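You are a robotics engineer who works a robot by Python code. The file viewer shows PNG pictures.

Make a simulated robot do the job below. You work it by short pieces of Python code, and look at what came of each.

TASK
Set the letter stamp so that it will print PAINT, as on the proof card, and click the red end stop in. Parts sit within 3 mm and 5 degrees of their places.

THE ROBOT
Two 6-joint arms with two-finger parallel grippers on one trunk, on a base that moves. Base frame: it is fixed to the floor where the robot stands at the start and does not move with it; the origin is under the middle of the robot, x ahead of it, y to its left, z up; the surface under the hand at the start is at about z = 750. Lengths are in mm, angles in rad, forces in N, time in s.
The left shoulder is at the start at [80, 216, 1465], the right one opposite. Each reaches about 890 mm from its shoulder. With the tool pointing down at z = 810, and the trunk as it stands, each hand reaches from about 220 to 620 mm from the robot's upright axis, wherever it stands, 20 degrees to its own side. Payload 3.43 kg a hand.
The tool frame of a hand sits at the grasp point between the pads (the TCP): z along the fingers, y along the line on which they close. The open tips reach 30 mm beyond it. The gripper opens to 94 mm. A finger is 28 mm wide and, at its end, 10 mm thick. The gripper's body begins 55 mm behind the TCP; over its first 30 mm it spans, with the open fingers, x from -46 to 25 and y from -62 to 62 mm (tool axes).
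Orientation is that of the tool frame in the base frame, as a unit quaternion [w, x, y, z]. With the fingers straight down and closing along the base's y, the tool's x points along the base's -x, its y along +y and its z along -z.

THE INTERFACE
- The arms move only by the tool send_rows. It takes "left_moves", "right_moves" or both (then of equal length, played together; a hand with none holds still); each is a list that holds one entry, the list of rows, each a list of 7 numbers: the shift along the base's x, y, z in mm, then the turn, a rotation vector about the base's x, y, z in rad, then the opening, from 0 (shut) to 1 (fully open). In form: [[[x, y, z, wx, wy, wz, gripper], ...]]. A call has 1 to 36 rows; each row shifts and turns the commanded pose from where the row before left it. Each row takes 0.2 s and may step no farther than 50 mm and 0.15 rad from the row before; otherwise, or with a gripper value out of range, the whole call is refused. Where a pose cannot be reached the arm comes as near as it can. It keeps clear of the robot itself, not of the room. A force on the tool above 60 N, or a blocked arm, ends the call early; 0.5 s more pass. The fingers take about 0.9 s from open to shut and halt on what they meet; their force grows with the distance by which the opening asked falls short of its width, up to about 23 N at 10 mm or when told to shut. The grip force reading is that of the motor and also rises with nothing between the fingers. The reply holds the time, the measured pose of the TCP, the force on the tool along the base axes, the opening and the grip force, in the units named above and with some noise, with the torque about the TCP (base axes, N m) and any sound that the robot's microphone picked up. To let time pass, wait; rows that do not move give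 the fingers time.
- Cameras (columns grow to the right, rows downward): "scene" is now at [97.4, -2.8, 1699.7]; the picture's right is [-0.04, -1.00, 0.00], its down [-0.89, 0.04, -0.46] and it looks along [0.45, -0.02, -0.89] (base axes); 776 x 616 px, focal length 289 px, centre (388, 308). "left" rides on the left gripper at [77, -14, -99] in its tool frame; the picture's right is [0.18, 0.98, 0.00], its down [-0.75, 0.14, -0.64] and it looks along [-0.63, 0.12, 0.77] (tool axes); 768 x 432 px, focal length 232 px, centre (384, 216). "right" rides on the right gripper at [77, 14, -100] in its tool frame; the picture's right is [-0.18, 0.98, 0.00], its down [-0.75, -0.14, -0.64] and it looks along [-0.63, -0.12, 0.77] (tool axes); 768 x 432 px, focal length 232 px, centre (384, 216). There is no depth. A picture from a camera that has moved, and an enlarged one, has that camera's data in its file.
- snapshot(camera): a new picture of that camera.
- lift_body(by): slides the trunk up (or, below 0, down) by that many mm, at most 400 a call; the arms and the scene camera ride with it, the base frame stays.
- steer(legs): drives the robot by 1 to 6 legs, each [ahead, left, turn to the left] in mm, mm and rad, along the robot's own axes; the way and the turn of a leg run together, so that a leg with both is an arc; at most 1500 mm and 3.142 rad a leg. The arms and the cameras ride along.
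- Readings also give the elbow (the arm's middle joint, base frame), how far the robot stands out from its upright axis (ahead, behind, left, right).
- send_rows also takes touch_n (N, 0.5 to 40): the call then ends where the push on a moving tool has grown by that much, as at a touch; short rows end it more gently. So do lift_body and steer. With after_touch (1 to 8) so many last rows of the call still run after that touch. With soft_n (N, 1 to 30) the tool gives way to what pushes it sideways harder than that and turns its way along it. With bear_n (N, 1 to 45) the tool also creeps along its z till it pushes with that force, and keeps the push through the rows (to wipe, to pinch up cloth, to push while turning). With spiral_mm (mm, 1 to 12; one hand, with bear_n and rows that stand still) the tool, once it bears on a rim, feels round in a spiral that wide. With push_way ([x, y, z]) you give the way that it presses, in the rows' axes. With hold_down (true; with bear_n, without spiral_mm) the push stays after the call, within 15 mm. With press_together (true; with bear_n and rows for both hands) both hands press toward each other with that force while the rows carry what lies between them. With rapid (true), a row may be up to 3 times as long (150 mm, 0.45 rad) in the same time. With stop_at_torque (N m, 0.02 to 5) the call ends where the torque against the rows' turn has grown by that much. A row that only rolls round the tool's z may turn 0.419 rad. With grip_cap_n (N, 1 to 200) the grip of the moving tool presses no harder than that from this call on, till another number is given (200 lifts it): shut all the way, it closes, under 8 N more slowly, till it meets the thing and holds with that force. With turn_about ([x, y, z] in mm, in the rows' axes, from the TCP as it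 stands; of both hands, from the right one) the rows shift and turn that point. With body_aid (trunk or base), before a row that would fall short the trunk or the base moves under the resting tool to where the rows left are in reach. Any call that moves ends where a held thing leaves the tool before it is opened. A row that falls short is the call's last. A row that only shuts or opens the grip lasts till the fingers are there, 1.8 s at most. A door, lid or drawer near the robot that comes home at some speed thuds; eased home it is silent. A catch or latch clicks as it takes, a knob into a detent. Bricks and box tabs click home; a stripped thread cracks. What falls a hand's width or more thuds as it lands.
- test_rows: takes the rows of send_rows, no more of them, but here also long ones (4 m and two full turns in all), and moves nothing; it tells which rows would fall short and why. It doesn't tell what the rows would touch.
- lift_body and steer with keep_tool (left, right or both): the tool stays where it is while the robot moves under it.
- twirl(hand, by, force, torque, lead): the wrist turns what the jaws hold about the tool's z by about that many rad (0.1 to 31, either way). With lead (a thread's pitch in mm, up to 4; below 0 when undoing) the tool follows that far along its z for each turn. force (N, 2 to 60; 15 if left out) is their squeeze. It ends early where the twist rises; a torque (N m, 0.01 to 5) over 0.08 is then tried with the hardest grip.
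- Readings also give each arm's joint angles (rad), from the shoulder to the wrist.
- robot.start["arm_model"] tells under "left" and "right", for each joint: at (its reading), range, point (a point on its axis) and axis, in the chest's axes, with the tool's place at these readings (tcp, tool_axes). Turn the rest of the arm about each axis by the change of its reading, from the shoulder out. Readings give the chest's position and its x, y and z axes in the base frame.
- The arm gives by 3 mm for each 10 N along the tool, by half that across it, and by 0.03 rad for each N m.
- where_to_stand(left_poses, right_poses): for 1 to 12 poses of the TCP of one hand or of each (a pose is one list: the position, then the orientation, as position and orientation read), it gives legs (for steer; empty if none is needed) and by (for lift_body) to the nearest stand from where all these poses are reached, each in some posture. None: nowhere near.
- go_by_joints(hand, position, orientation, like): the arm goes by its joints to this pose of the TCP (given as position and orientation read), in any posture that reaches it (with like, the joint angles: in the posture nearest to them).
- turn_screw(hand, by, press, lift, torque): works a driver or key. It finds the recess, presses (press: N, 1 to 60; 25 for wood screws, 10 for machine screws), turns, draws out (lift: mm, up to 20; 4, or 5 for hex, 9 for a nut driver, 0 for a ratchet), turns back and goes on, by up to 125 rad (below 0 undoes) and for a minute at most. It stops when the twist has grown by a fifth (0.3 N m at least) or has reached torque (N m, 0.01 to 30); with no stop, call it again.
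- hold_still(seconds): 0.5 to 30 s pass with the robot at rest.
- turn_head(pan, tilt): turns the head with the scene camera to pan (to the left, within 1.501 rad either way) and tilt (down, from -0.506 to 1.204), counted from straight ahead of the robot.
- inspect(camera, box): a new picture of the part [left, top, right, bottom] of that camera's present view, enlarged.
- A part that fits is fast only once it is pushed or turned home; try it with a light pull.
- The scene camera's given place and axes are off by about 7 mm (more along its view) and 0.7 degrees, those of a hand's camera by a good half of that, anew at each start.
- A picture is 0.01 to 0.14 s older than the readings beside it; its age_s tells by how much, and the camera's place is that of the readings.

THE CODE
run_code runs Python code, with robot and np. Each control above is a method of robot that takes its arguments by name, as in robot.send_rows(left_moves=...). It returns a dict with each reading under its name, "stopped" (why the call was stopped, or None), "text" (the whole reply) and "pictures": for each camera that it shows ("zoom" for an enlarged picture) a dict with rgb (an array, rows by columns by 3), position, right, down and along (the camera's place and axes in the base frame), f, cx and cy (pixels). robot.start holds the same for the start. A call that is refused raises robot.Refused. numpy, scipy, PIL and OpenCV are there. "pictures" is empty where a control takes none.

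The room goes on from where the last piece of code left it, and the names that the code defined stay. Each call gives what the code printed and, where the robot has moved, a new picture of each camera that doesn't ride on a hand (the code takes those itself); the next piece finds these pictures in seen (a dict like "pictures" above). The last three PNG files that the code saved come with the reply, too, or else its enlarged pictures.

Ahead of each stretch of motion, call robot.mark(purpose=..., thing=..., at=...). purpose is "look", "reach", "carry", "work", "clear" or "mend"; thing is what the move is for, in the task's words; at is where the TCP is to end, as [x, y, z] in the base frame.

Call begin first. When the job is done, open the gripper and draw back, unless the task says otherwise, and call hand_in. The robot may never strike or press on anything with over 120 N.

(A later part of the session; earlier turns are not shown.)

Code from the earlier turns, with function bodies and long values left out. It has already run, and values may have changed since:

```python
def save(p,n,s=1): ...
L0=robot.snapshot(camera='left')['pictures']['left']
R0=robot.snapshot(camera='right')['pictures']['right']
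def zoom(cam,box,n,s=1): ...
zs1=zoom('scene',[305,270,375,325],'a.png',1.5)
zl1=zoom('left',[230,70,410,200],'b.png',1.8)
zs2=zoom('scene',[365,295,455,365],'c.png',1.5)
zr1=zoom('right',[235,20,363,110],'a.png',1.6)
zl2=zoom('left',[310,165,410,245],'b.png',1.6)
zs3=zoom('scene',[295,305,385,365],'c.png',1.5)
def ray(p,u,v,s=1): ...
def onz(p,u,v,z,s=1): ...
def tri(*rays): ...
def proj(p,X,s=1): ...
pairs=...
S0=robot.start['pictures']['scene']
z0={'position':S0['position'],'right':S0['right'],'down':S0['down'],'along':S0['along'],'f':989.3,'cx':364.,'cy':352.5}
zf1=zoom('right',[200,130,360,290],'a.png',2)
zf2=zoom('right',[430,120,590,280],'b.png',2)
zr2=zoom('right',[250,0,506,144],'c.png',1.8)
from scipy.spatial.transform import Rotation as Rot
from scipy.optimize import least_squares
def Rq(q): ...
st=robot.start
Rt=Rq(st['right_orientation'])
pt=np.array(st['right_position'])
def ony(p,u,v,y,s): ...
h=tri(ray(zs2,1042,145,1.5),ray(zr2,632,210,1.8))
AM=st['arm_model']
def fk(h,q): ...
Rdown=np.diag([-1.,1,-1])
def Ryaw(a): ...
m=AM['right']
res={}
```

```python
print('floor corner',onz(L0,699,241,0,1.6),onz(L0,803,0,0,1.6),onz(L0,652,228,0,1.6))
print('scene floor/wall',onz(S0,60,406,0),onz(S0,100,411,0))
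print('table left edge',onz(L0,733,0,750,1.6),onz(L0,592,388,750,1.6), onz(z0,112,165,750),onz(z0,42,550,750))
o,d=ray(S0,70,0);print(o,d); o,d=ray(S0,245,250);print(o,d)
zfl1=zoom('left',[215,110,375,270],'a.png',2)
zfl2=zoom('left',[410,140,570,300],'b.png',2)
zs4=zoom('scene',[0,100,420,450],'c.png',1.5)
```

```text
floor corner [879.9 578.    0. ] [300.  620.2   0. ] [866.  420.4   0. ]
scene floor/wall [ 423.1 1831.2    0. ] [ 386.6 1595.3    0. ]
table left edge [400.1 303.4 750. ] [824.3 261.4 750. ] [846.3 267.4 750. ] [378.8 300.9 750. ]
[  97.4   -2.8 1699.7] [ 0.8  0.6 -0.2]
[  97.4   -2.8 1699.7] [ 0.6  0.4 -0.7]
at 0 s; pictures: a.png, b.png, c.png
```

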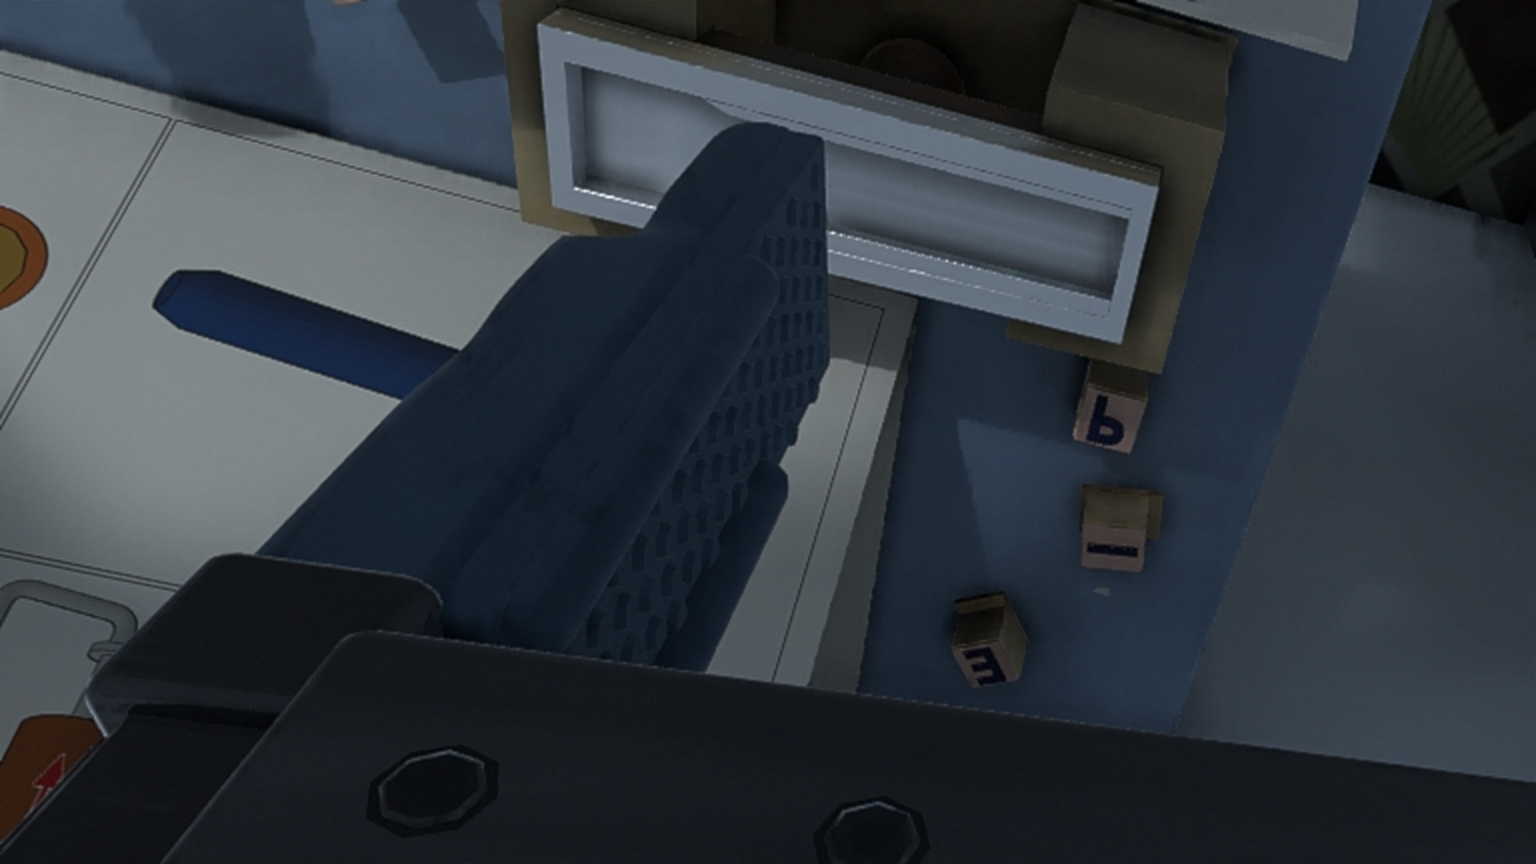

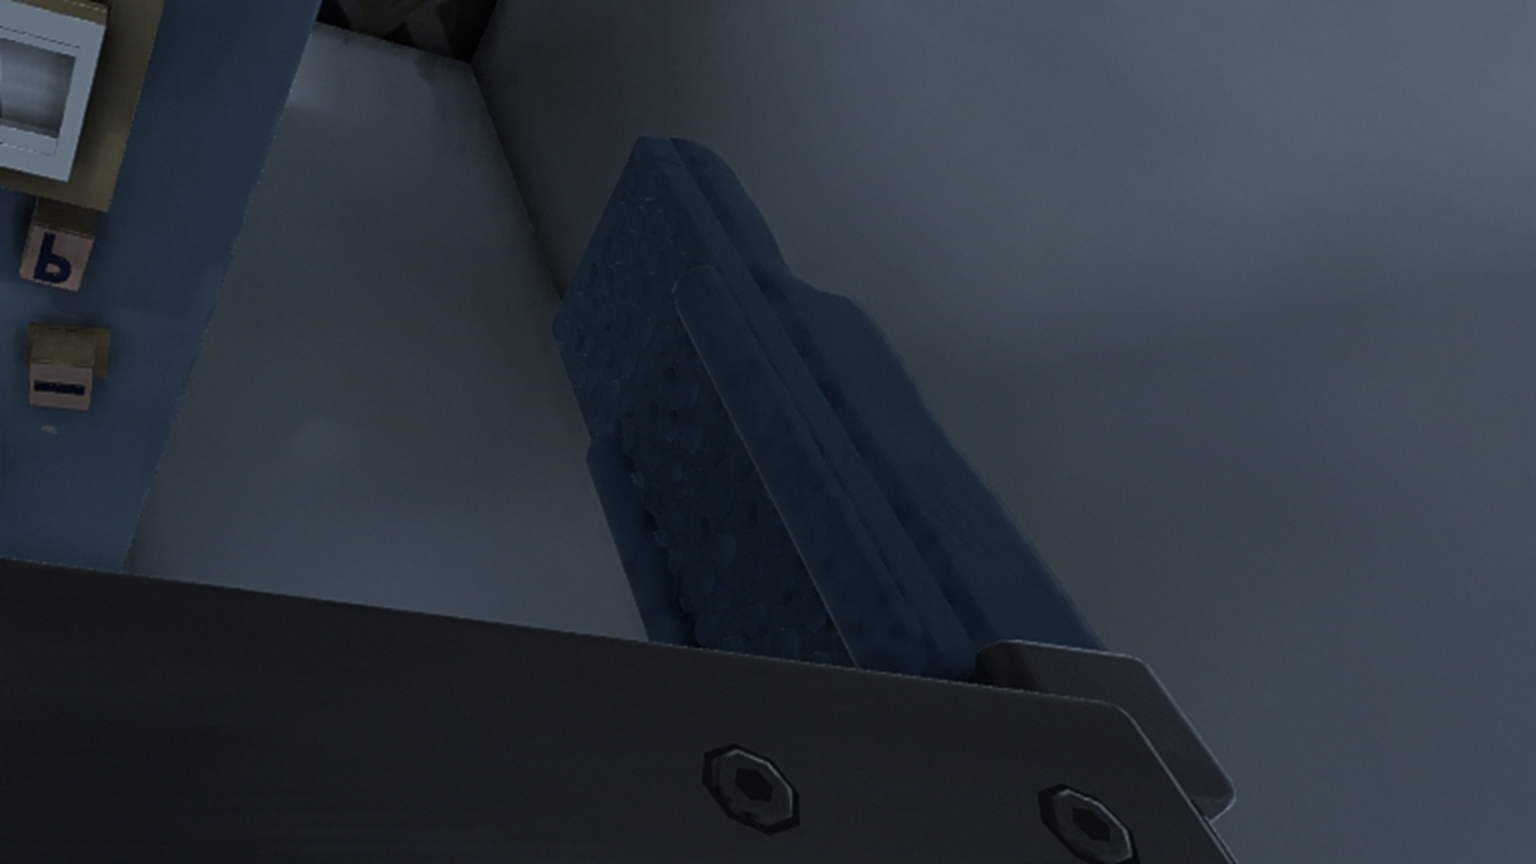

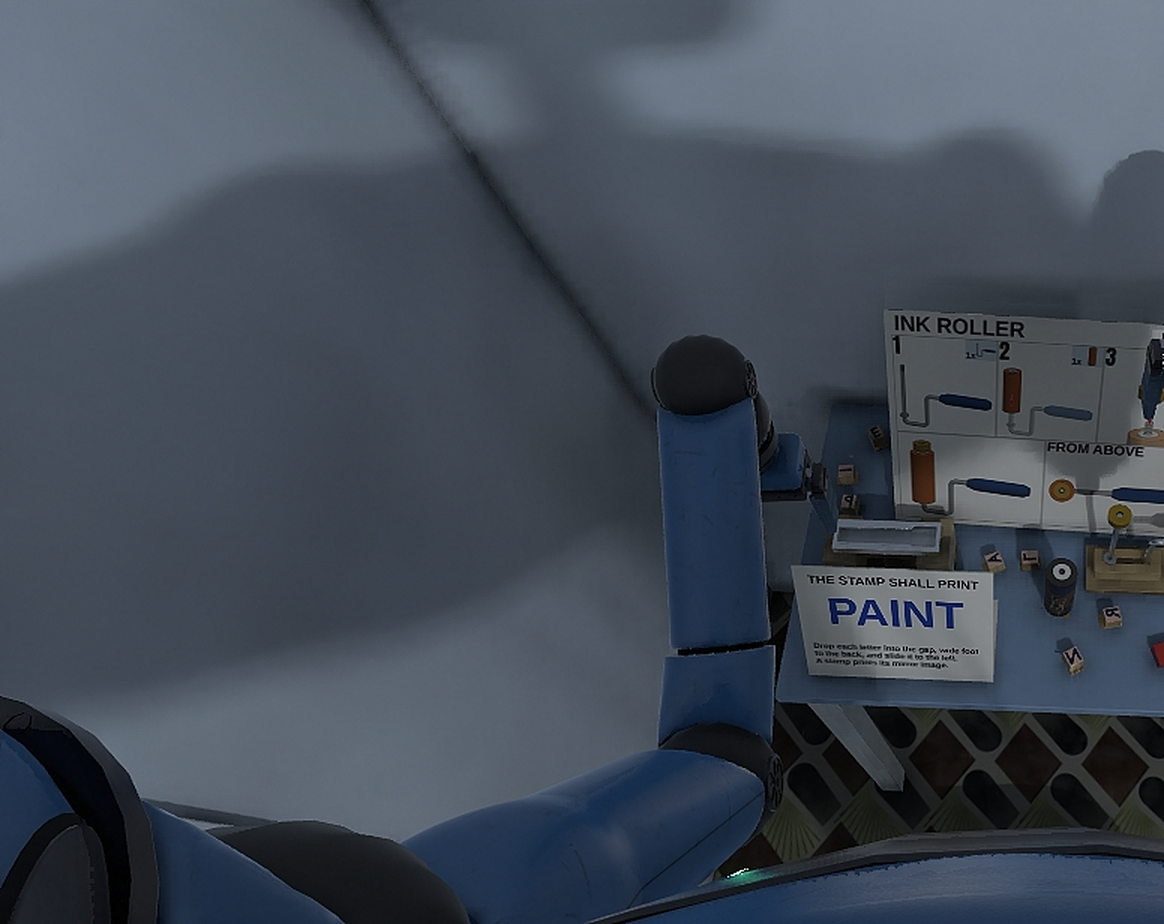

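```python
def camR(p): 
    M=np.array([p['right'],p['down'],p['along']]).T; U,_,V=np.linalg.svd(M); return U@V
MT={'left':np.array([77,-14,-99.5]),'right':np.array([77,14,-99.5])}
MR={'left':Rq(st['left_orientation']).T@camR(L0),'right':Rq(st['right_orientation']).T@camR(R0)}
with np.printoptions(precision=4): print(MR)
def nd(p,u,v,s): return np.array([((u+.5)/s-.5-p['cx'])/p['f'],((v+.5)/s-.5-p['cy'])/p['f']])
OBS=[]
def ob(name,cam,p,u,v,s,w=1): OBS.append((name,cam,p,nd(p,u,v,s),w*p['f']*s/2.0))
for k,(a,b) in pairs.items(): ob(k,'scene',zs1,*a,1.5); ob(k,'left',zl1,*b,1.8)
for n,A,B in [('card TL',('scene',zs3,62,192,1.5),('left',zl1,1184,304,1.8)),('A top',('scene',zs2,102,210,1.5),('left',zl1,146,231,1.8)),
 ('A foot',('scene',zs2,86,248,1.5),('left',zl1,209,206,1.8)),('I foot',('scene',zs1,203,232,1.5),('left',zl2,685,316,1.6)),('I top',('scene',zs1,210,110,1.5),('left',zl2,649,438,1.6)),
 ('knob',('scene',zs2,766,10,1.5),('right',zr2,1087,177,1.8)),('base BL',('scene',zs2,601,158,1.5),('right',zr2,1066,302,1.8)),('blk FR',('scene',zs2,968,297,1.5),('right',zr2,678,96,1.8)),
 ('blk BR',('scene',zs2,964,184,1.5),('right',zr2,694,279,1.8)),('roller',('scene',zs2,482,287,1.5),('left',L0,87,59,1.6)),('sheet TL',('scene',z0,181,42,1),('right',R0,1180,415,1.6)),
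 ('sheet BL',('scene',zs1,569,449,1.5),('right',R0,1007,97,1.6)),('sheet BR',('scene',z0,577,338,1),('right',zr2,558,437,1.8)),('handle',('scene',zs2,1042,145,1.5),('right',zr2,632,210,1.8))]:
    ob(n,*A); ob(n,*B)
ob('sheet BL','left',zfl1,917,299,2); ob('stamp BR','right',R0,1007,47,1.6); ob('A top','right',R0,899,24,1.6); ob('P top BL','right',R0,1094,123,1.6)
FING={'right':[(nd(zf1,889,198,2),1,-1),(nd(zf1,974,385,2),-1,-1),(nd(zf2,513,102,2),1,1),(nd(zf2,503,320,2),-1,1)],
      'left':[(nd(zfl1,823,139,2),1,-1),(nd(zfl1,830,358,2),-1,-1),(nd(zfl2,640,137,2),1,1),(nd(zfl2,552,325,2),-1,1)]}
names=sorted({o[0] for o in OBS}); cams=['scene','left','right']
X0=np.array([tri(*[(np.array(o[2]['position']),(lambda d:d/np.linalg.norm(d))(camR(o[2])@np.r_[o[3],1])) for o in OBS if o[0]==n])[0] for n in names])
def resid(x):
    D={c:x[6*i:6*i+6] for i,c in enumerate(cams)}; w,zt=x[18:20]; P=dict(zip(names,x[20:].reshape(-1,3))); r=[]
    for n,c,p,m,wt in OBS:
        q=Rot.from_rotvec(D[c][3:]).inv().apply(camR(p).T@(P[n]-p['position'])-D[c][:3]); r+=list((q[:2]/q[2]-m)*min(wt,1200))
    for c in FING:
        for m,sx,sy in FING[c]:
            q=Rot.from_rotvec(D[c][3:]).inv().apply(MR[c].T@(np.array([sx*w,sy*46.85,zt])-MT[c])-D[c][:3]); r+=list((q[:2]/q[2]-m)*250)
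    for c in cams: k=1 if c=='scene' else .6; r+=list(D[c][:3]/(5*k))+list(D[c][3:]/(.012*k))
    r+=[(w-13.5)/1,(zt-30)/1]
    for g in (['stamp FR','stamp BR','stamp FL','stamp BL'],['A top','I top','P top BL','P top BR'],['A foot','I foot'],['sheet BL','sheet BR'],['blk FR','blk BR']):
        zz=np.array([P[n][2] for n in g]); r+=list((zz-zz.mean())/.2)
    return np.array(r)
sol=least_squares(resid,np.r_[np.zeros(18),13.5,30,X0.ravel()],loss='soft_l1')
x=sol.x; print(sol.cost,x[18:20])
DD={}
for i,c in enumerate(cams): DD[c]=x[6*i:6*i+6]; print(c,x[6*i:6*i+3],np.degrees(x[6*i+3:6*i+6]))
for n,p in zip(names,x[20:].reshape(-1,3)): print(n,p)
print(sol.fun)
def fix(p,c):
    q=dict(p); R=camR(p); q['position']=np.array(p['position'])+R@DD[c][:3]; R=R@Rot.from_rotvec(DD[c][3:]).as_matrix(); q['right'],q['down'],q['along']=R.T; return q
```

```text
{'left': array([[ 0.1859, -0.7524, -0.6319],
       [ 0.9826,  0.1426,  0.1193],
       [ 0.0004, -0.6431,  0.7658]]), 'right': array([[-0.185 , -0.7523, -0.6323],
       [ 0.9827, -0.1413, -0.1194],
       [ 0.0005, -0.6435,  0.7654]])}
13.74922985008374 [13.1 30. ]
scene [ 2.1 -1.8 -7.4] [0.6 0.2 0.1]
left [-1.2  3.6  8.8] [-0.1  0.1 -0.1]
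right [-0.6  2.8  7.2] [-0.1  0.6  0.2]
A foot [574.3  32.8 753.3]
A top [575.8  27.4 772.8]
I foot [713.3 242.2 753.3]
I top [734.  238.  772.8]
P top BL [683.7 228.2 772.8]
P top BR [681.9 208.8 772.8]
base BL [ 595.4 -116.   756.6]
blk BR [ 570.1 -213.9  780.9]
blk FR [ 534.9 -210.7  780.9]
card TL [510.1 252.1 896. ]
cradle BR [611.4  67.1 816.3]
cradle FR [542.4  72.7 816. ]
handle [ 551.6 -223.   837.7]
knob [ 558.8 -143.5  902. ]
roller [510.9 -71.8 848.9]
sheet BL [650.5 153.9 754.2]
sheet BR [ 601.8 -260.7  754.2]
sheet TL [ 802.   137.  1009.8]
stamp BL [612.1 220.2 826.6]
stamp BR [600.2  80.1 826.6]
stamp FL [568.2 223.8 826.6]
stamp FR [556.8  83.9 826.6]
[ 0.6 -0.4  0.3 -0.2  1.5 -0.2  0.2 -0.3 -0.1  0.2 -0.1  0.1 -1.9 -0.5
 -0.5 -0.3 -0.1 -0.1  0.  -0.2  0.1  0.4  0.   0.2  0.  -0.   0.  -0.
 -0.  -0.5  0.  -0.2 -0.2  0.2 -0.1  0.1 -0.1  0.6 -0.1  0.2 -0.1  0.2
 -0.   0.1  0.1 -0.   0.  -0.  -0.1  0.2 -0.1  0.1 -0.  -0.  -0.  -0.
 -0.  -0.  -0.  -0.   0.2  0.1  0.1  0.   0.  -0.1  0.  -0.  -0.   0.2
 -0.1  0.2  0.1 -0.3  0.  -0.2  0.6 -0.1  0.2 -0.4 -0.9  0.  -0.2  0.
 -0.2 -0.  -0.1 -0.   0.3  0.1  2.1  1.1  0.2  0.2 -0.2  0.1  0.2  0.3
  0.2  0.2 -0.6 -0.2 -0.1 -0.4 -0.   0.2 -0.2  0.8  0.1 -0.3  0.2 -0.1
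  0.4 -0.4 -1.5  0.8  0.2  0.1 -0.4  1.2  2.9 -0.2  0.3 -0.1 -0.2  0.9
  2.4 -0.2  1.4  0.4 -0.4  0.   0.1 -0.  -0.  -0.1 -0.  -0.   0.   0.
 -0.   0.  -0.   0.   0.  -0. ]
at 0 s; pictures: none, as the robot has not moved
```

```python
CMD={h:{'p':np.array(st[h+'_position'],float),'R':Rdown.copy(),'g':1.0} for h in ('left','right')}
CMD['right']['p']=np.array([610.2,-217.0,1073.5]); CMD['left']['p']=np.array([512.9,235.5,1020.7])
LOG=[]
def plan(h,way,yaw=None,g=None,v=32,n=None,R=None,wmax=0.2,rnd=25,tw=(0,1)):
    """rows along a rounded polyline, eased at both ends"""
    c=CMD[h]; P=np.array([c['p']]+[np.array(w,float) for w in way])
    pts=[P[0]]
    for i in range(1,len(P)-1):
        a=P[i-1]-P[i]; b=P[i+1]-P[i]; la,lb=np.linalg.norm(a),np.linalg.norm(b); r=min(rnd,la/2,lb/2)
        A=P[i]+a/la*r; B=P[i]+b/lb*r
        pts+=[(1-t)**2*A+2*t*(1-t)*P[i]+t*t*B for t in np.linspace(0,1,9)]
    pts=np.array(pts+[P[-1]]); s=np.r_[0,np.cumsum(np.linalg.norm(np.diff(pts,axis=0),axis=1))]
    R1=R if R is not None else (Ryaw(np.radians(yaw)) if yaw is not None else c['R'])
    rv=Rot.from_matrix(R1@c['R'].T).as_rotvec()
    if yaw is not None and R is None: rv=np.array([0,0,np.radians(yaw-c.get('yaw',0))])
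    if n is None: n=int(max(2,np.ceil(1.35*s[-1]/v),np.ceil(1.35*np.linalg.norm(rv)/wmax/(tw[1]-tw[0]))))
    def ease(t):
        t=np.clip(t,0,1);a=.25;k=1/(1-a)
        return np.where(t<a,k*t*t/(2*a),np.where(t>1-a,1-k*(1-t)**2/(2*a),k*(t-a/2)))
    t=np.linspace(0,1,n+1); e=ease(t); er=ease((t-tw[0])/(tw[1]-tw[0]))
    Q=np.array([np.interp(e*s[-1],s,pts[:,k]) for k in range(3)]).T
    g1=c['g'] if g is None else g
    return [[float(a) for a in (*(Q[i+1]-Q[i]),*(rv*(er[i+1]-er[i])),g1)] for i in range(n)]
def yawof(q):
    R=Rq(q); return np.degrees(np.arctan2(-R[1,0],-R[0,0]))
def show(r,h):
    R=Rq(r[h+'_orientation'])
    print(h,'t',r['time'],'pos',np.array(r[h+'_position']),'cmd',CMD[h]['p'],'yaw %.1f'%yawof(r[h+'_orientation']),'lean',np.degrees(R[:2,2]),'F',r[h+'_contact_force'],'w',r[h+'_grip_width'],'gf',r[h+'_finger_force'],'chest',r['chest position'],'stopped',r['stopped'])
    for l in r['text'].split('\n'):
        if not any(l.startswith(k) for k in ('left_','right_','time','trunk','robot x','stands','chest','head')): print('  >',l)
def send(**kw):
    global last
    rows={h:kw.pop(h) for h in ('left','right') if h in kw}
    r=robot.send_rows(**{h+'_moves':[v] for h,v in rows.items()},**kw); last=r
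    for h,v in rows.items():
        c=CMD[h]; a=np.array(v); c['p']=c['p']+a[:,:3].sum(0); c['g']=a[-1,6]; c['yaw']=c.get('yaw',0)+np.degrees(a[:,5].sum())
        for w in a[:,3:6]: c['R']=Rot.from_rotvec(w).as_matrix()@c['R']
        show(r,h); LOG.append((h,c['p'].copy(),np.array(r[h+'_position']),r['stopped']))
        if r['stopped'] or any(k in kw for k in ('bear_n','soft_n')): c['p']=np.array(r[h+'_position'],float)
    return r
def test(**kw): print(robot.test_rows(**{h+'_moves':[v] for h,v in kw.items()})['text'])
f=fix(zr1,'right')
for uv in [(363,298),(429,423),(515,387)]: print('Ttop',onz(f,*uv,773,1.6))
print('handle end',onz(fix(zr2,'right'),112,250,838,1.8))
rows=plan('right',[[560,-360,990],[556,-372,925]],yaw=-83,g=0.5); print(len(rows)); test(right=rows)
```

```text
Ttop [ 550.1 -371.6  773. ]
Ttop [ 570.8 -369.2  773. ]
Ttop [ 568.3 -350.4  773. ]
handle end [ 538.2 -333.1  838. ]
10
every row is in reach
at 0 s; pictures: scene
```

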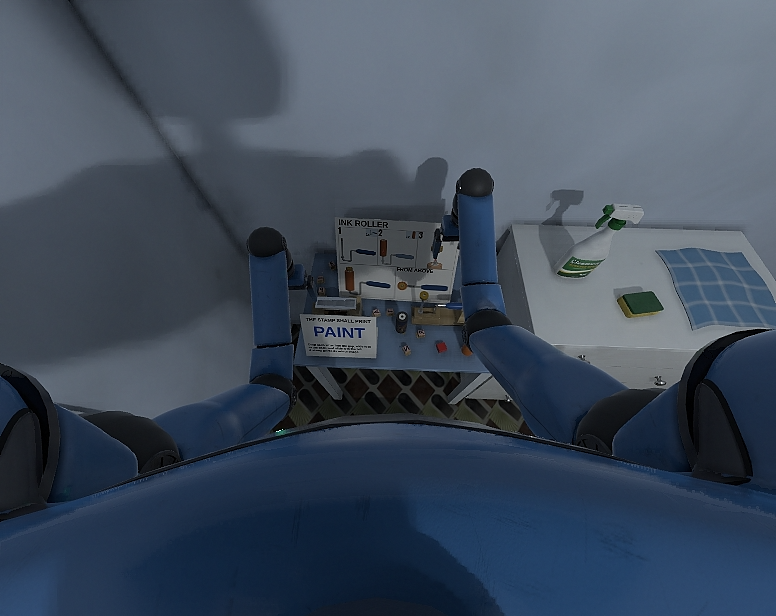

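```python
robot.mark(purpose='reach',thing='letter T',at=[559,-362,791])
r=send(right=plan('right',[[562,-352,990],[559,-363,905]],yaw=-83,g=0.5,rnd=45))
print(r['pictures'].keys())
R1=robot.snapshot(camera='right')['pictures']['right']; save(R1,'r.png',1.6); rd1=r
print(Rq(r['right_orientation']).T@(R1['position']-np.array(r['right_position'])))
def zoomat(cam,X,n,half=64,s=2):
    p=robot.snapshot(camera=cam)['pictures'][cam]; u,v=proj(fix(p,cam),X); H,W=p['rgb'].shape[:2]; hv=half*H/W
    u=min(max(u,half),W-half); v=min(max(v,hv),H-hv)
    return zoom(cam,[int(u-half),int(v-hv),int(u+half),int(v+hv)],n,s)
zT1=zoomat('right',[559,-361,770],'a.png')
```

```text
Traceback (most recent call last):
  File "code11", line 3, in <module>
    r=send(right=plan('right',[[562,-352,990],[559,-363,905]],yaw=-83,g=0.5,rnd=45))
  File "code10", line 35, in send
    r=robot.send_rows(**{h+'_moves':[v] for h,v in rows.items()},**kw); last=r
Refused: row 3 steps farther than a row can; nothing moved
at 0 s; pictures: scene
```

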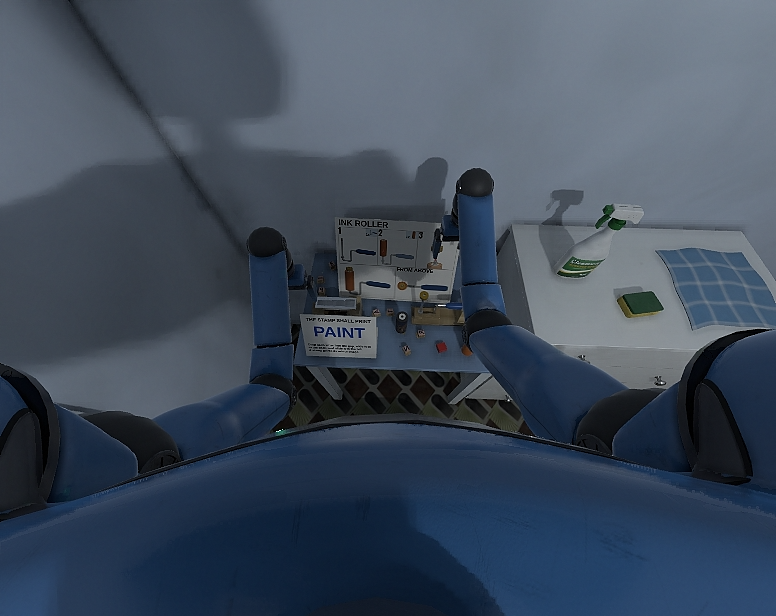

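```python
import functools
plan0=plan; plan=functools.partial(plan0,wmax=0.148)
robot.mark(purpose='reach',thing='letter T',at=[559,-362,791])
r=send(right=plan('right',[[562,-352,990],[559,-363,905]],yaw=-83,g=0.5,rnd=45))
print(r['pictures'].keys())
R1=robot.snapshot(camera='right')['pictures']['right']; save(R1,'r.png',1.6); rd1=r
print(Rq(r['right_orientation']).T@(R1['position']-np.array(r['right_position'])))
def zoomat(cam,X,n,half=64,s=2):
    p=robot.snapshot(camera=cam)['pictures'][cam]; u,v=proj(fix(p,cam),X); H,W=p['rgb'].shape[:2]; hv=half*H/W
    u=min(max(u,half),W-half); v=min(max(v,hv),H-hv)
    return zoom(cam,[int(u-half),int(v-hv),int(u+half),int(v+hv)],n,s)
zT1=zoomat('right',[559,-361,770],'a.png')
```

```text
right t 3.2 pos [ 558.9 -363.6  905.1] cmd [ 559. -363.  905.] yaw -82.9 lean [-0.   0.2] F [-0.4, -0.9, -0.9] w 46.7 gf 0.2 chest [1.2, -0.7, 1463.5] stopped None
  > right joints allow a turn about the tool's z of: [1.745, -4.014]
dict_keys([])
[ 77.2  16.6 -99.8]
at 3 s; pictures: scene, r.png, a.png
```

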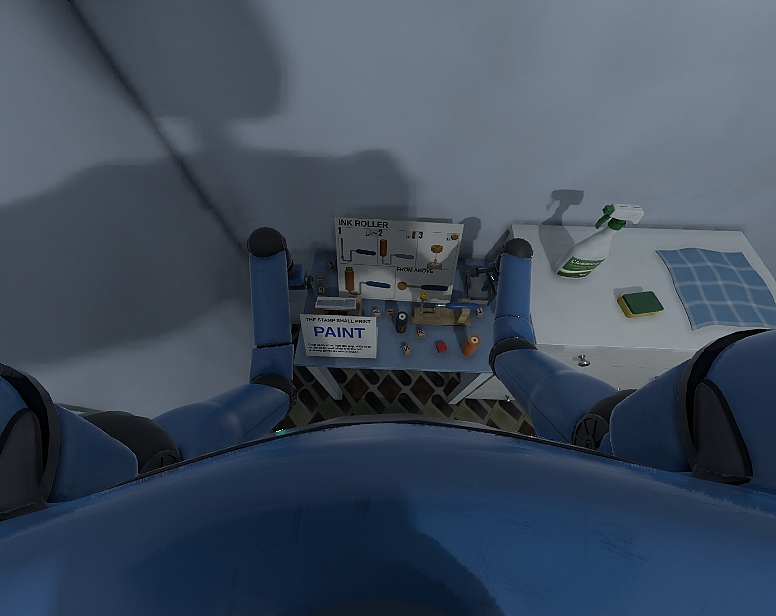

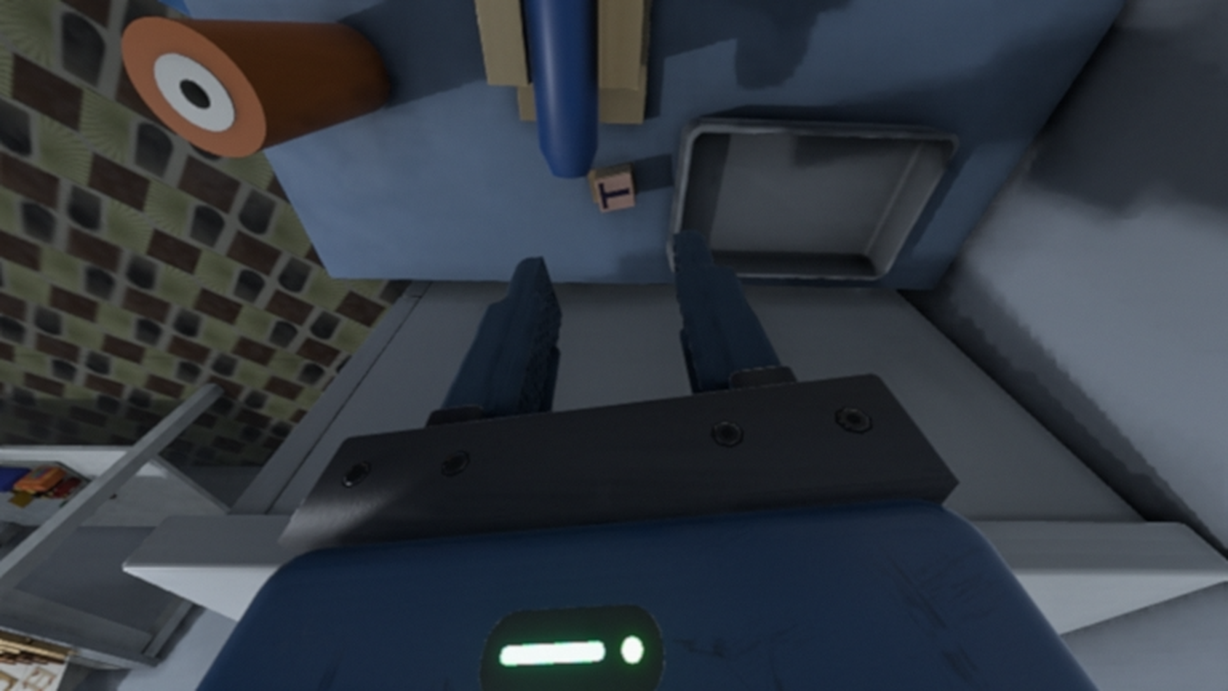

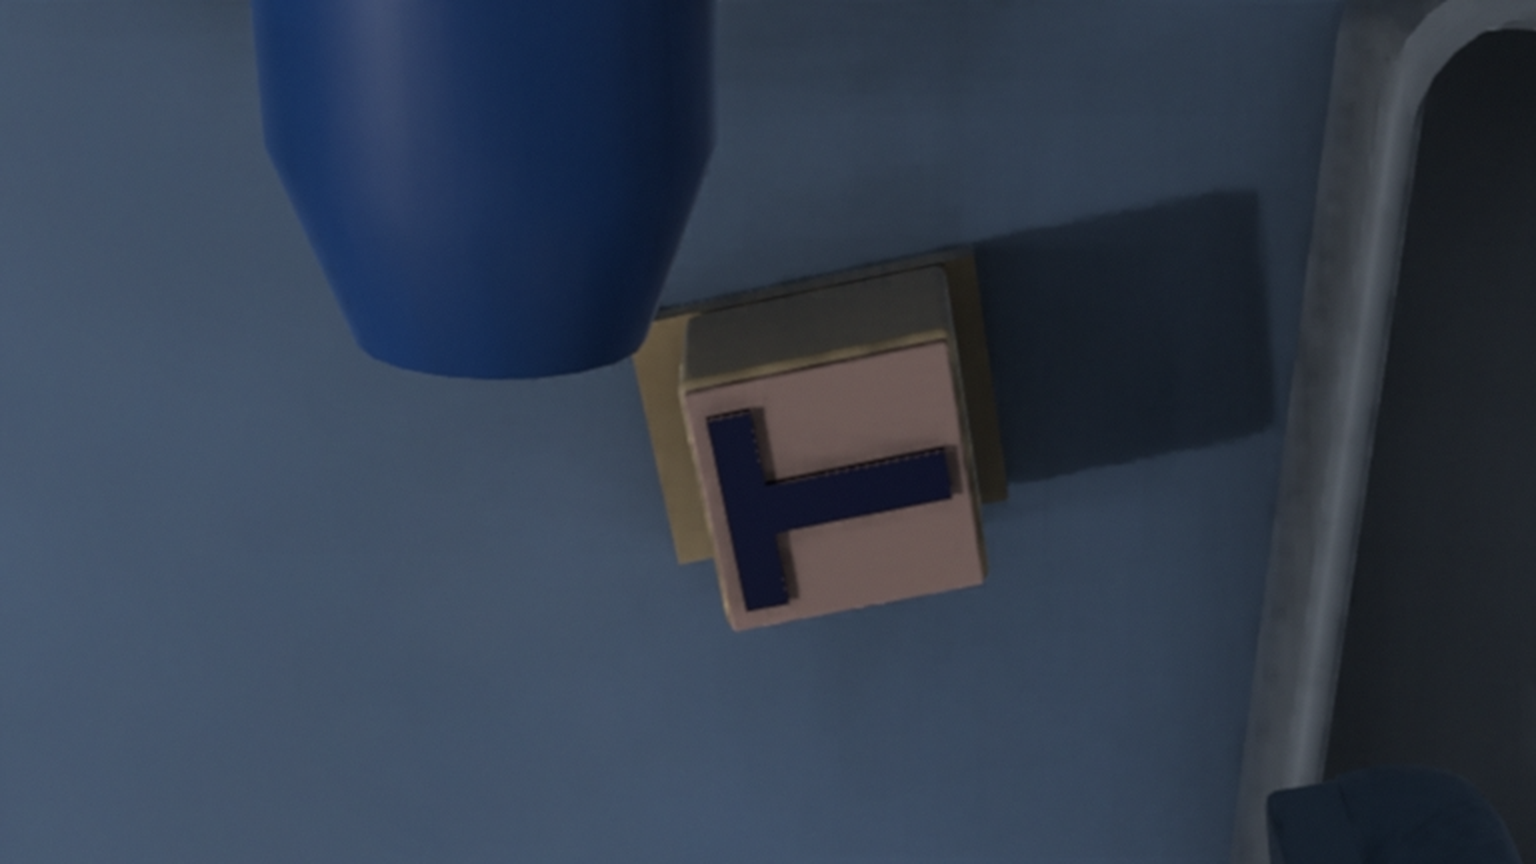

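```python
zT2=zoom('right',[280,20,440,110],'a.png',2)
zT3=zoom('right',[300,130,460,220],'b.png',2)
zs5=zoom('scene',[405,270,505,360],'c.png',1.6)
def fkbase(r,h):
    p,R,_=fk(h,r[h+'_joint angles']); C=np.array(r['chest axes']).T; return C@p+np.array(r['chest position']),C@R
print(fkbase(r,'right')[0],r['right_joint angles']); print(r['text'])
def toolfromcam(p,h):
    R=camR(p)@MR[h].T; return np.array(p['position'])-R@MT[h],R
pp,RR=toolfromcam(R1,'right'); print(pp,np.degrees(Rot.from_matrix(RR@CMD['right']['R'].T).as_rotvec()))
L1=robot.snapshot(camera='left')['pictures']['left']; print(toolfromcam(L1,'left')[0],toolfromcam(L0,'left')[0],fkbase(r,'left')[0],fkbase(st,'left')[0])
```

```text
[ 559.8 -364.1  905.1] [0.3, 0.428, 0.0, 1.136, 0.002, -1.564, 1.148]
time: 3.2
left_position: [513.0, 235.5, 1020.2]
left_orientation: [-0.001, 0.001, 1.0, 0.0]
left_contact_force: [0.0, -0.7, -0.4]
left_moment: [-0.01, 0.0, -0.02]
left_grip_width: 93.7
left_finger_force: 0.1
left_joint angles: [0.047, 0.264, 0.0, 1.745, 0.0, -2.007, -0.045]
left_elbow: [207.6, 222.9, 1122.8]
right_position: [558.9, -363.6, 905.1]
right_orientation: [-0.001, 0.662, 0.749, 0.001]
right_contact_force: [-0.4, -0.9, -0.9]
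right_moment: [-0.02, 0.0, -0.01]
right_grip_width: 46.7
right_finger_force: 0.2
right_joint angles: [0.3, 0.428, 0.0, 1.136, 0.002, -1.564, 1.148]
right_elbow: [258.7, -270.5, 1151.4]
right joints allow a turn about the tool's z of: [1.745, -4.014]
trunk travel left (down, up): [-796.0, 44.0]
robot x, y, heading: [-3.5, -4.8, 0.001]
stands out: [610.0, 332.0, 304.0, 412.0]
chest position: [1.2, -0.7, 1463.5]
chest axes: [[1.0, 0.0, -0.0003], [0.0, 1.0, 0.0], [0.0003, 0.0, 1.0]]
head pan, tilt: [-0.042, 1.098]
[ 561.6 -363.   905.3] [ 0.2 -0.1  0.1]
[ 512.6  235.8 1021.2] [ 512.3  235.7 1021.5] [ 514.2  235.4 1019.7] [ 513.1  235.3 1019.5]
at 3 s; pictures: a.png, b.png, c.png
```

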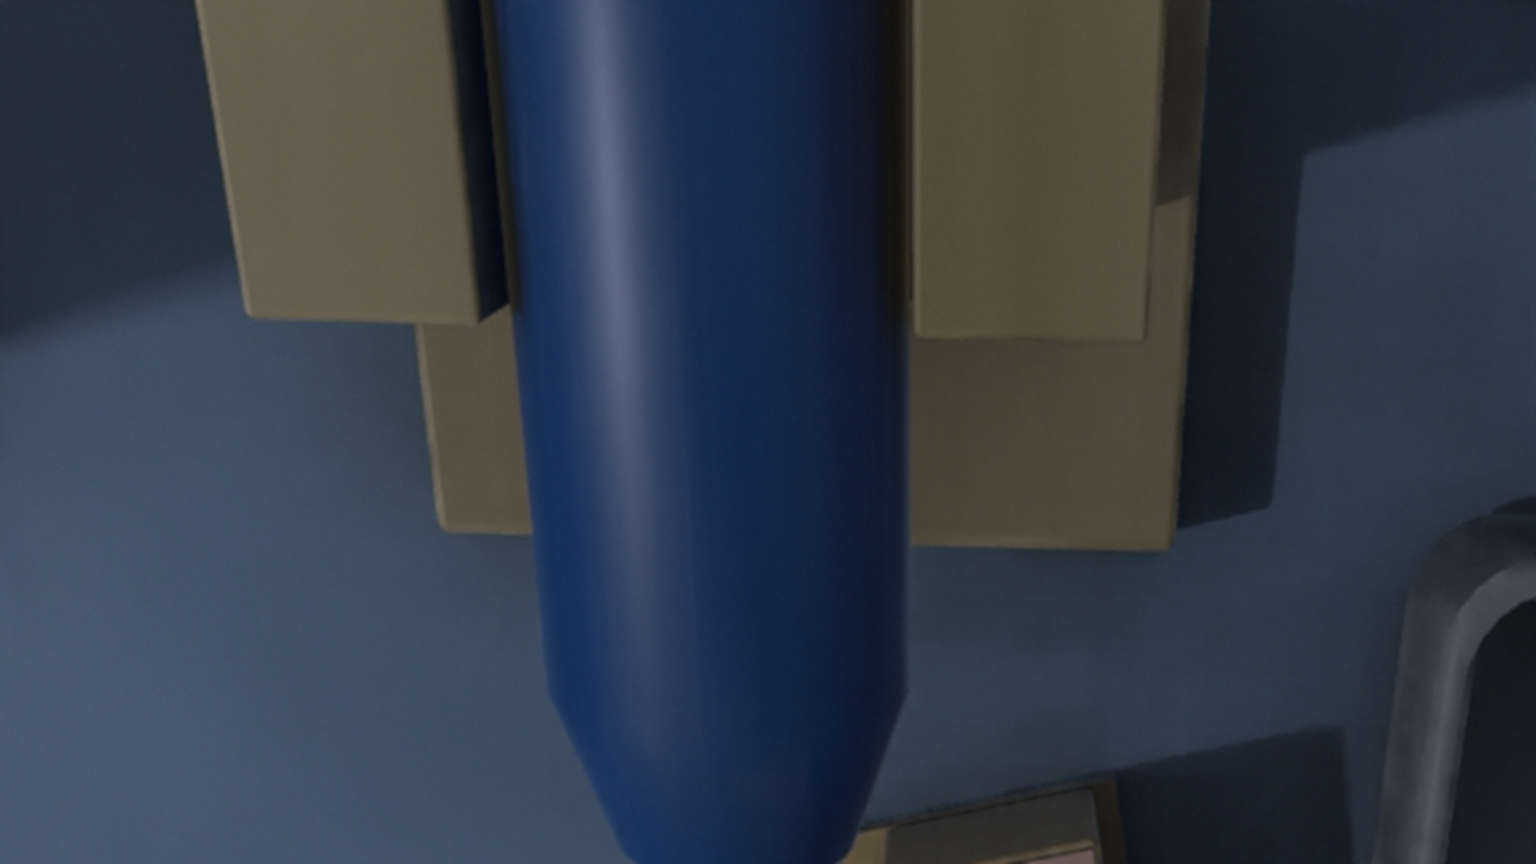

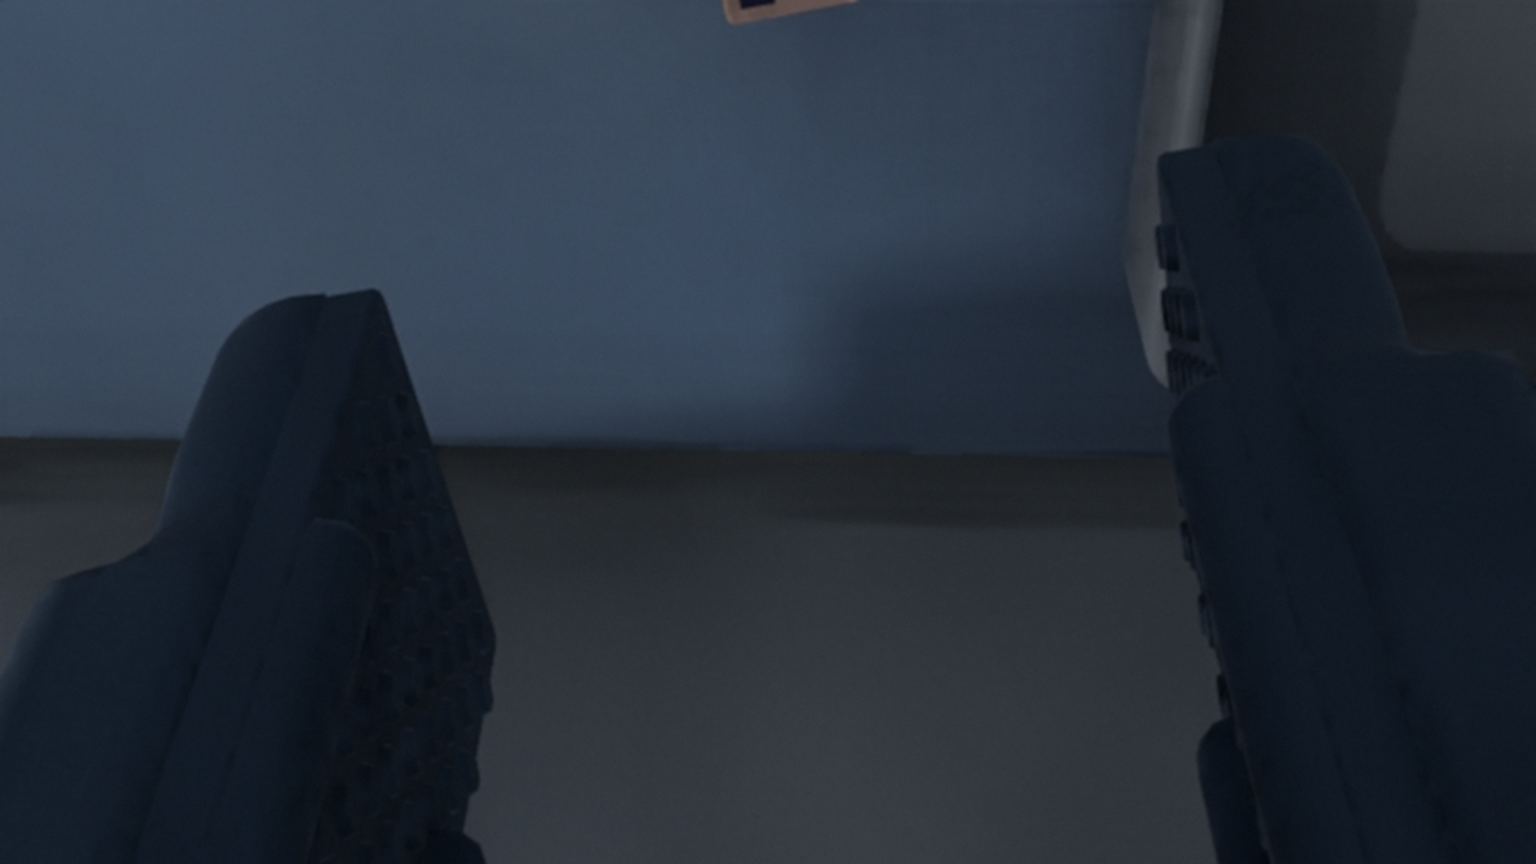

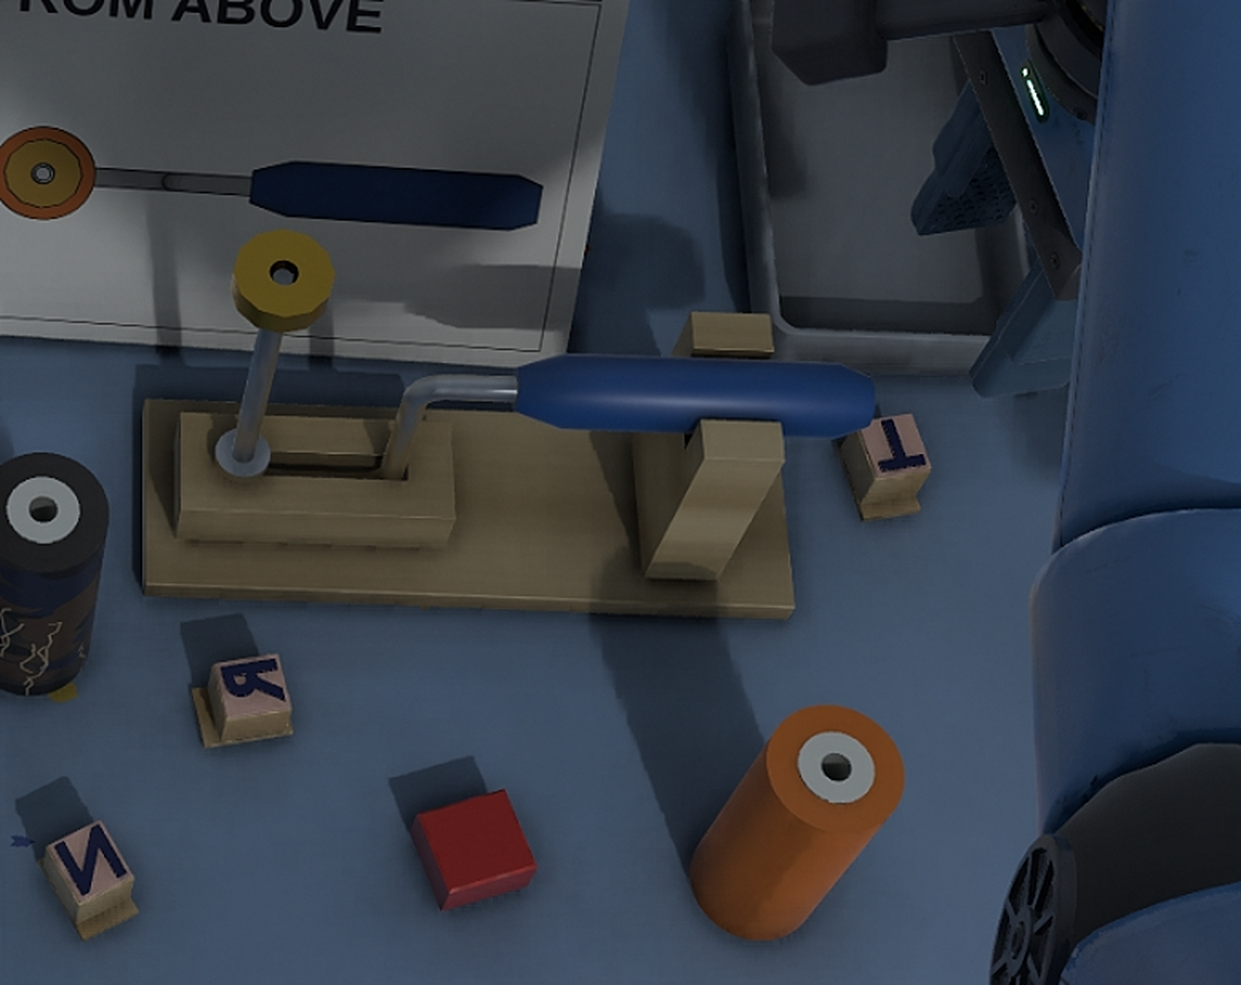

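```python
from scipy.sparse import lil_matrix
VIEW={}
def vkey(c,p): return (c,)+tuple(np.round(p['position'],1))
def regview(c,p,r):
    k=vkey(c,p)
    if k not in VIEW: VIEW[k]={'pos':np.array(p['position'],float),'R':camR(p),'r':r}
for c,p in (('scene',S0),('left',L0),('right',R0)): regview(c,p,st)
regview('right',R1,rd1); regview('scene',zs5,rd1); print(VIEW.keys())
FO=[(c,m,sx,sy,93.7) for c in FING for m,sx,sy in FING[c]]
FO+=[('right',nd(zT3,380,289,2),1,-1,46.7),('right',nd(zT3,497,640,2),-1,-1,46.7),('right',nd(zT3,1158,154,2),1,1,46.7)]
def obs(c,p,s,d):
    for n,uv in d.items(): ob(n,c,p,*uv,s)
obs('right',zT1,2,{'T1':(735,631),'T2':(985,582),'T3':(946,341),'T4':(686,393),'Tf1':(679,564),'Tf2':(1007,499),'Tf3':(973,254)})
obs('right',zr1,1.6,{'T1':(364,300),'T2':(429,423),'T3':(514,387),'Tf1':(383,255),'Tf2':(470,418),'Tf3':(559,384)})
obs('scene',zs5,1.6,{'T1':(930,469),'T2':(912,415),'T4':(875,477),'Tf1':(921,508),'post1':(783,460),'post2':(781,422),'post4':(769,314),'plate FR':(794,606),'orange':(836,767),'post5':(701,458),'post6':(692,312)})
obs('right',zT2,2,{'post1':(247,317),'post2':(477,323),'post3':(917,334),'post4':(1145,340),'plate FR':(440,531)})
obs('right',zr2,1.8,{'post1':(212,99),'post2':(233,185),'post3':(277,330),'post4':(294,401),'plate FR':(211,66),'post5':(334,84),'post6':(402,388)})
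ob('orange','right',R1,195,94,1.6)
GROUPS=[['stamp FR','stamp BR','stamp FL','stamp BL'],['A top','I top','P top BL','P top BR','T1','T2','T3','T4'],['A foot','I foot','Tf1','Tf2','Tf3'],['sheet BL','sheet BR'],['blk FR','blk BR'],['post%d'%i for i in range(1,7)],['plate FR','base BL']]
def vpose(k,mix):
    V=VIEW[k]; c=k[0]
    if c=='scene': return V['pos'],V['R']
    Rt=Rq(V['r'][c+'_orientation']); p2=np.array(V['r'][c+'_position'])+Rt@MT[c]; R2=Rt@MR[c]
    return V['pos']+(p2-V['pos'])*mix, Rot.from_rotvec(Rot.from_matrix(R2@V['R'].T).as_rotvec()*mix).as_matrix()@V['R']
def BA(mix=0,sp=.6,sr=.0015,store=True,verbose=True):
    global PT,VP,FP
    cnt={}
    for o in OBS: cnt.setdefault(o[0],set()).add(vkey(o[1],o[2]))
    ing={n for g in GROUPS for n in g}
    names=sorted(n for n in cnt if len(cnt[n])>1); O=[o for o in OBS if o[0] in names]
    vs=sorted({vkey(o[1],o[2]) for o in O}); nv=len(vs)
    X0=np.array([tri(*[(np.array(o[2]['position']),(lambda d:d/np.linalg.norm(d))(camR(o[2])@np.r_[o[3],1])) for o in O if o[0]==n])[0] for n in names])
    vi=np.array([vs.index(vkey(o[1],o[2])) for o in O]); pi=np.array([names.index(o[0]) for o in O]); M=np.array([o[3] for o in O]); W=np.minimum([o[4] for o in O],1200)
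    vp=np.array([vpose(k,mix)[0] for k in vs]); vR=np.array([vpose(k,mix)[1] for k in vs]); ci=np.array([cams.index(k[0]) for k in vs])
    G=[[names.index(n) for n in g if n in names] for g in GROUPS]
    def poses(x):
        D=x[:18].reshape(3,6); E=x[22:22+6*nv].reshape(nv,6)
        pos=vp+E[:,:3]+np.einsum('nij,nj->ni',vR,D[ci,:3]); R=Rot.from_rotvec(E[:,3:]).as_matrix()@vR@Rot.from_rotvec(D[ci,3:]).as_matrix(); return D,E,pos,R
    def res(x):
        D,E,pos,R=poses(x); w,zt,e,x0=x[18:22]; P=x[22+6*nv:].reshape(-1,3)
        q=np.einsum('nji,nj->ni',R[vi],P[pi]-pos[vi]); r=[((q[:,:2]/q[:,2:]-M)*W[:,None]).ravel()]
        RD=Rot.from_rotvec(D[:,3:]).as_matrix()
        for c,m,sx,sy,g in FO:
            i=cams.index(c); q=RD[i].T@(MR[c].T@(np.array([x0+sx*w,sy*(g/2+e),zt])-MT[c])-D[i,:3]); r.append((q[:2]/q[2]-m)*400)
        k=np.array([1,.6,.6])[:,None]; r+=[(D[:,:3]/(5*k)).ravel(),(D[:,3:]/(.012*k)).ravel(),(E[:,:3]/sp).ravel(),(E[:,3:]/sr).ravel(),[(w-13.5)/1,(zt-30)/2,(e-1)/1,x0/2]]
        for g in G:
            if len(g)>1: r.append((P[g,2]-P[g,2].mean())/.15)
        return np.concatenate(r)
    s=least_squares(res,np.r_[np.zeros(18),13.5,30,1,0,np.zeros(6*nv),X0.ravel()],loss='soft_l1',f_scale=1.5,x_scale='jac')
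    D,E,pos,R=poses(s.x); print('mix',mix,'cost %.1f'%s.cost,'finger',s.x[18:22])
    for i,c in enumerate(cams): print(' ',c,D[i,:3],np.round(np.degrees(D[i,3:]),2).tolist())
    if verbose:
        e=np.linalg.norm(s.fun[:2*len(O)].reshape(-1,2),axis=1); print(' bad',[(O[i][0],O[i][1],round(float(e[i]),1)) for i in np.where(e>2.5)[0]])
    if store:
        PT=dict(zip(names,s.x[22+6*nv:].reshape(-1,3))); VP={k:(pos[i],R[i]) for i,k in enumerate(vs)}; FP=s.x[18:22]
        for i,c in enumerate(cams): DD[c]=D[i].copy()
for mix in (1,0):
    BA(mix)
    print({n:PT[n] for n in ('T1','T2','T3','T4','Tf1','Tf2','Tf3','handle','post4','stamp FR','knob')})
```

```text
dict_keys([('scene', np.float64(97.4), np.float64(-2.8), np.float64(1699.7)), ('left', np.float64(435.5), np.float64(221.9), np.float64(1121.2)), ('right', np.float64(533.0), np.float64(-202.2), np.float64(1172.2)), ('right', np.float64(565.9), np.float64(-285.2), np.float64(1005.1))])
mix 1 cost 20.2 finger [13.4 29.9  0.9  0.6]
  scene [  2.4  -0.9 -11.7] [0.64, 0.23, -0.05]
  left [-0.9  3.4  5.6] [-0.26, 0.06, -0.24]
  right [-0.3  1.8  4.4] [-0.42, 0.46, -0.03]
 bad []
{'T1': array([ 551., -375.,  774.]), 'T2': array([ 571.6, -372.3,  774. ]), 'T3': array([ 569. , -353.6,  774. ]), 'T4': array([ 548.6, -356.1,  774. ]), 'Tf1': array([ 545.6, -376.1,  754.5]), 'Tf2': array([ 574.3, -372.2,  754.5]), 'Tf3': array([ 571.9, -352.3,  754.5]), 'handle': array([ 551.5, -224.8,  840.4]), 'post4': array([ 570.7, -305.7,  847.7]), 'stamp FR': array([556.5,  82.7, 827.8]), 'knob': array([ 558.1, -145. ,  905.2])}
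mix 0 cost 26.1 finger [13.3 29.8  0.8  0.2]
  scene [  2.9  -0.1 -10.8] [0.72, 0.18, -0.15]
  left [-1.4  3.7  6.2] [-0.25, 0.2, -0.25]
  right [-0.4  2.   4.9] [-0.5, 0.52, -0.13]
 bad []
{'T1': array([ 553. , -374.7,  773.1]), 'T2': array([ 573.6, -372. ,  773.1]), 'T3': array([ 571. , -353.2,  773.1]), 'T4': array([ 550.6, -355.9,  773.1]), 'Tf1': array([ 547.6, -375.7,  753.8]), 'Tf2': array([ 576.4, -371.8,  753.8]), 'Tf3': array([ 573.9, -351.9,  753.8]), 'handle': array([ 553.1, -224.3,  839.7]), 'post4': array([ 572.6, -305.3,  846.8]), 'stamp FR': array([557.2,  83. , 827.3]), 'knob': array([ 559.3, -144.5,  904.7])}
at 3 s; pictures: none, as the robot has not moved
```

```python
BA(1)
def fix(p,c,r=None):
    q=dict(p); k=vkey(c,p)
    if k in VP: pos,R=VP[k]
    else:
        regview(c,p,last if r is None else r); pos,R=vpose(k,1); pos=pos+R@DD[c][:3]; R=R@Rot.from_rotvec(DD[c][3:]).as_matrix()
    q['position']=pos; q['right'],q['down'],q['along']=R.T; return q
def intool(p,c):
    q=dict(p); q['position']=MT[c]+MR[c]@DD[c][:3]; q['right'],q['down'],q['along']=(MR[c]@Rot.from_rotvec(DD[c][3:]).as_matrix()).T; return q
def onpl(p,u,v,k,val,s):
    o,d=ray(p,u,v,s); return o+d*(val-o[k])/d[k]
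f=intool(zT3,'right')
for uv in [(1158,154),(1300,137),(1345,180),(1405,345),(1510,355)]: print('finger',onpl(f,*uv,0,12,2))
f=intool(R1,'right')
for uv in [(780,365),(878,374),(958,482),(345,438)]: print('body',onpl(f,*uv,2,-55,1.6),onpl(f,*uv,0,12,1.6))
print('handle end',*tri(ray(fix(zs5,'scene'),868,400,1.6),ray(fix(zT1,'right'),500,355,2),ray(fix(zr2,'right'),125,262,1.8)))
print('tray corner',*tri(ray(fix(zs5,'scene'),776,331,1.6),ray(fix(zT1,'right'),1425,25,2),ray(fix(zr2,'right'),325,508,1.8)))
for zz in (780,790): print(onz(fix(zT1,'right'),1398,100,zz,2),onz(fix(zT1,'right'),1295,780,zz,2))
```

```text
mix 1 cost 20.2 finger [13.4 29.9  0.9  0.6]
  scene [  2.4  -0.9 -11.7] [0.64, 0.23, -0.05]
  left [-0.9  3.4  5.6] [-0.26, 0.06, -0.24]
  right [-0.3  1.8  4.4] [-0.42, 0.46, -0.03]
 bad []
finger [12.  24.5 34.3]
finger [12.  33.1 33.3]
finger [12.  34.5 26.6]
finger [12.  33.9  6.8]
finger [12.  38.6  4.2]
body [ 28.7  31.4 -55. ] [ 12.   38.5 -39. ]
body [ 23.7  47.2 -55. ] [ 12.   55.4 -44.9]
body [-15.3  73.8 -55. ] [ 12.   55.  -68.1]
body [ 24.2 -47.5 -55. ] [ 12.  -62.7 -44.4]
handle end [ 541.9 -333.4  841.8] [0.4, 1.0, 1.3]
tray corner [ 605.1 -332.9  772.7] [0.6, 1.6, 1.5]
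[ 601.5 -337.6  780. ] [ 596.7 -388.   780. ]
[ 599.8 -335.4  790. ] [ 595.2 -383.6  790. ]
at 3 s; pictures: none, as the robot has not moved
```

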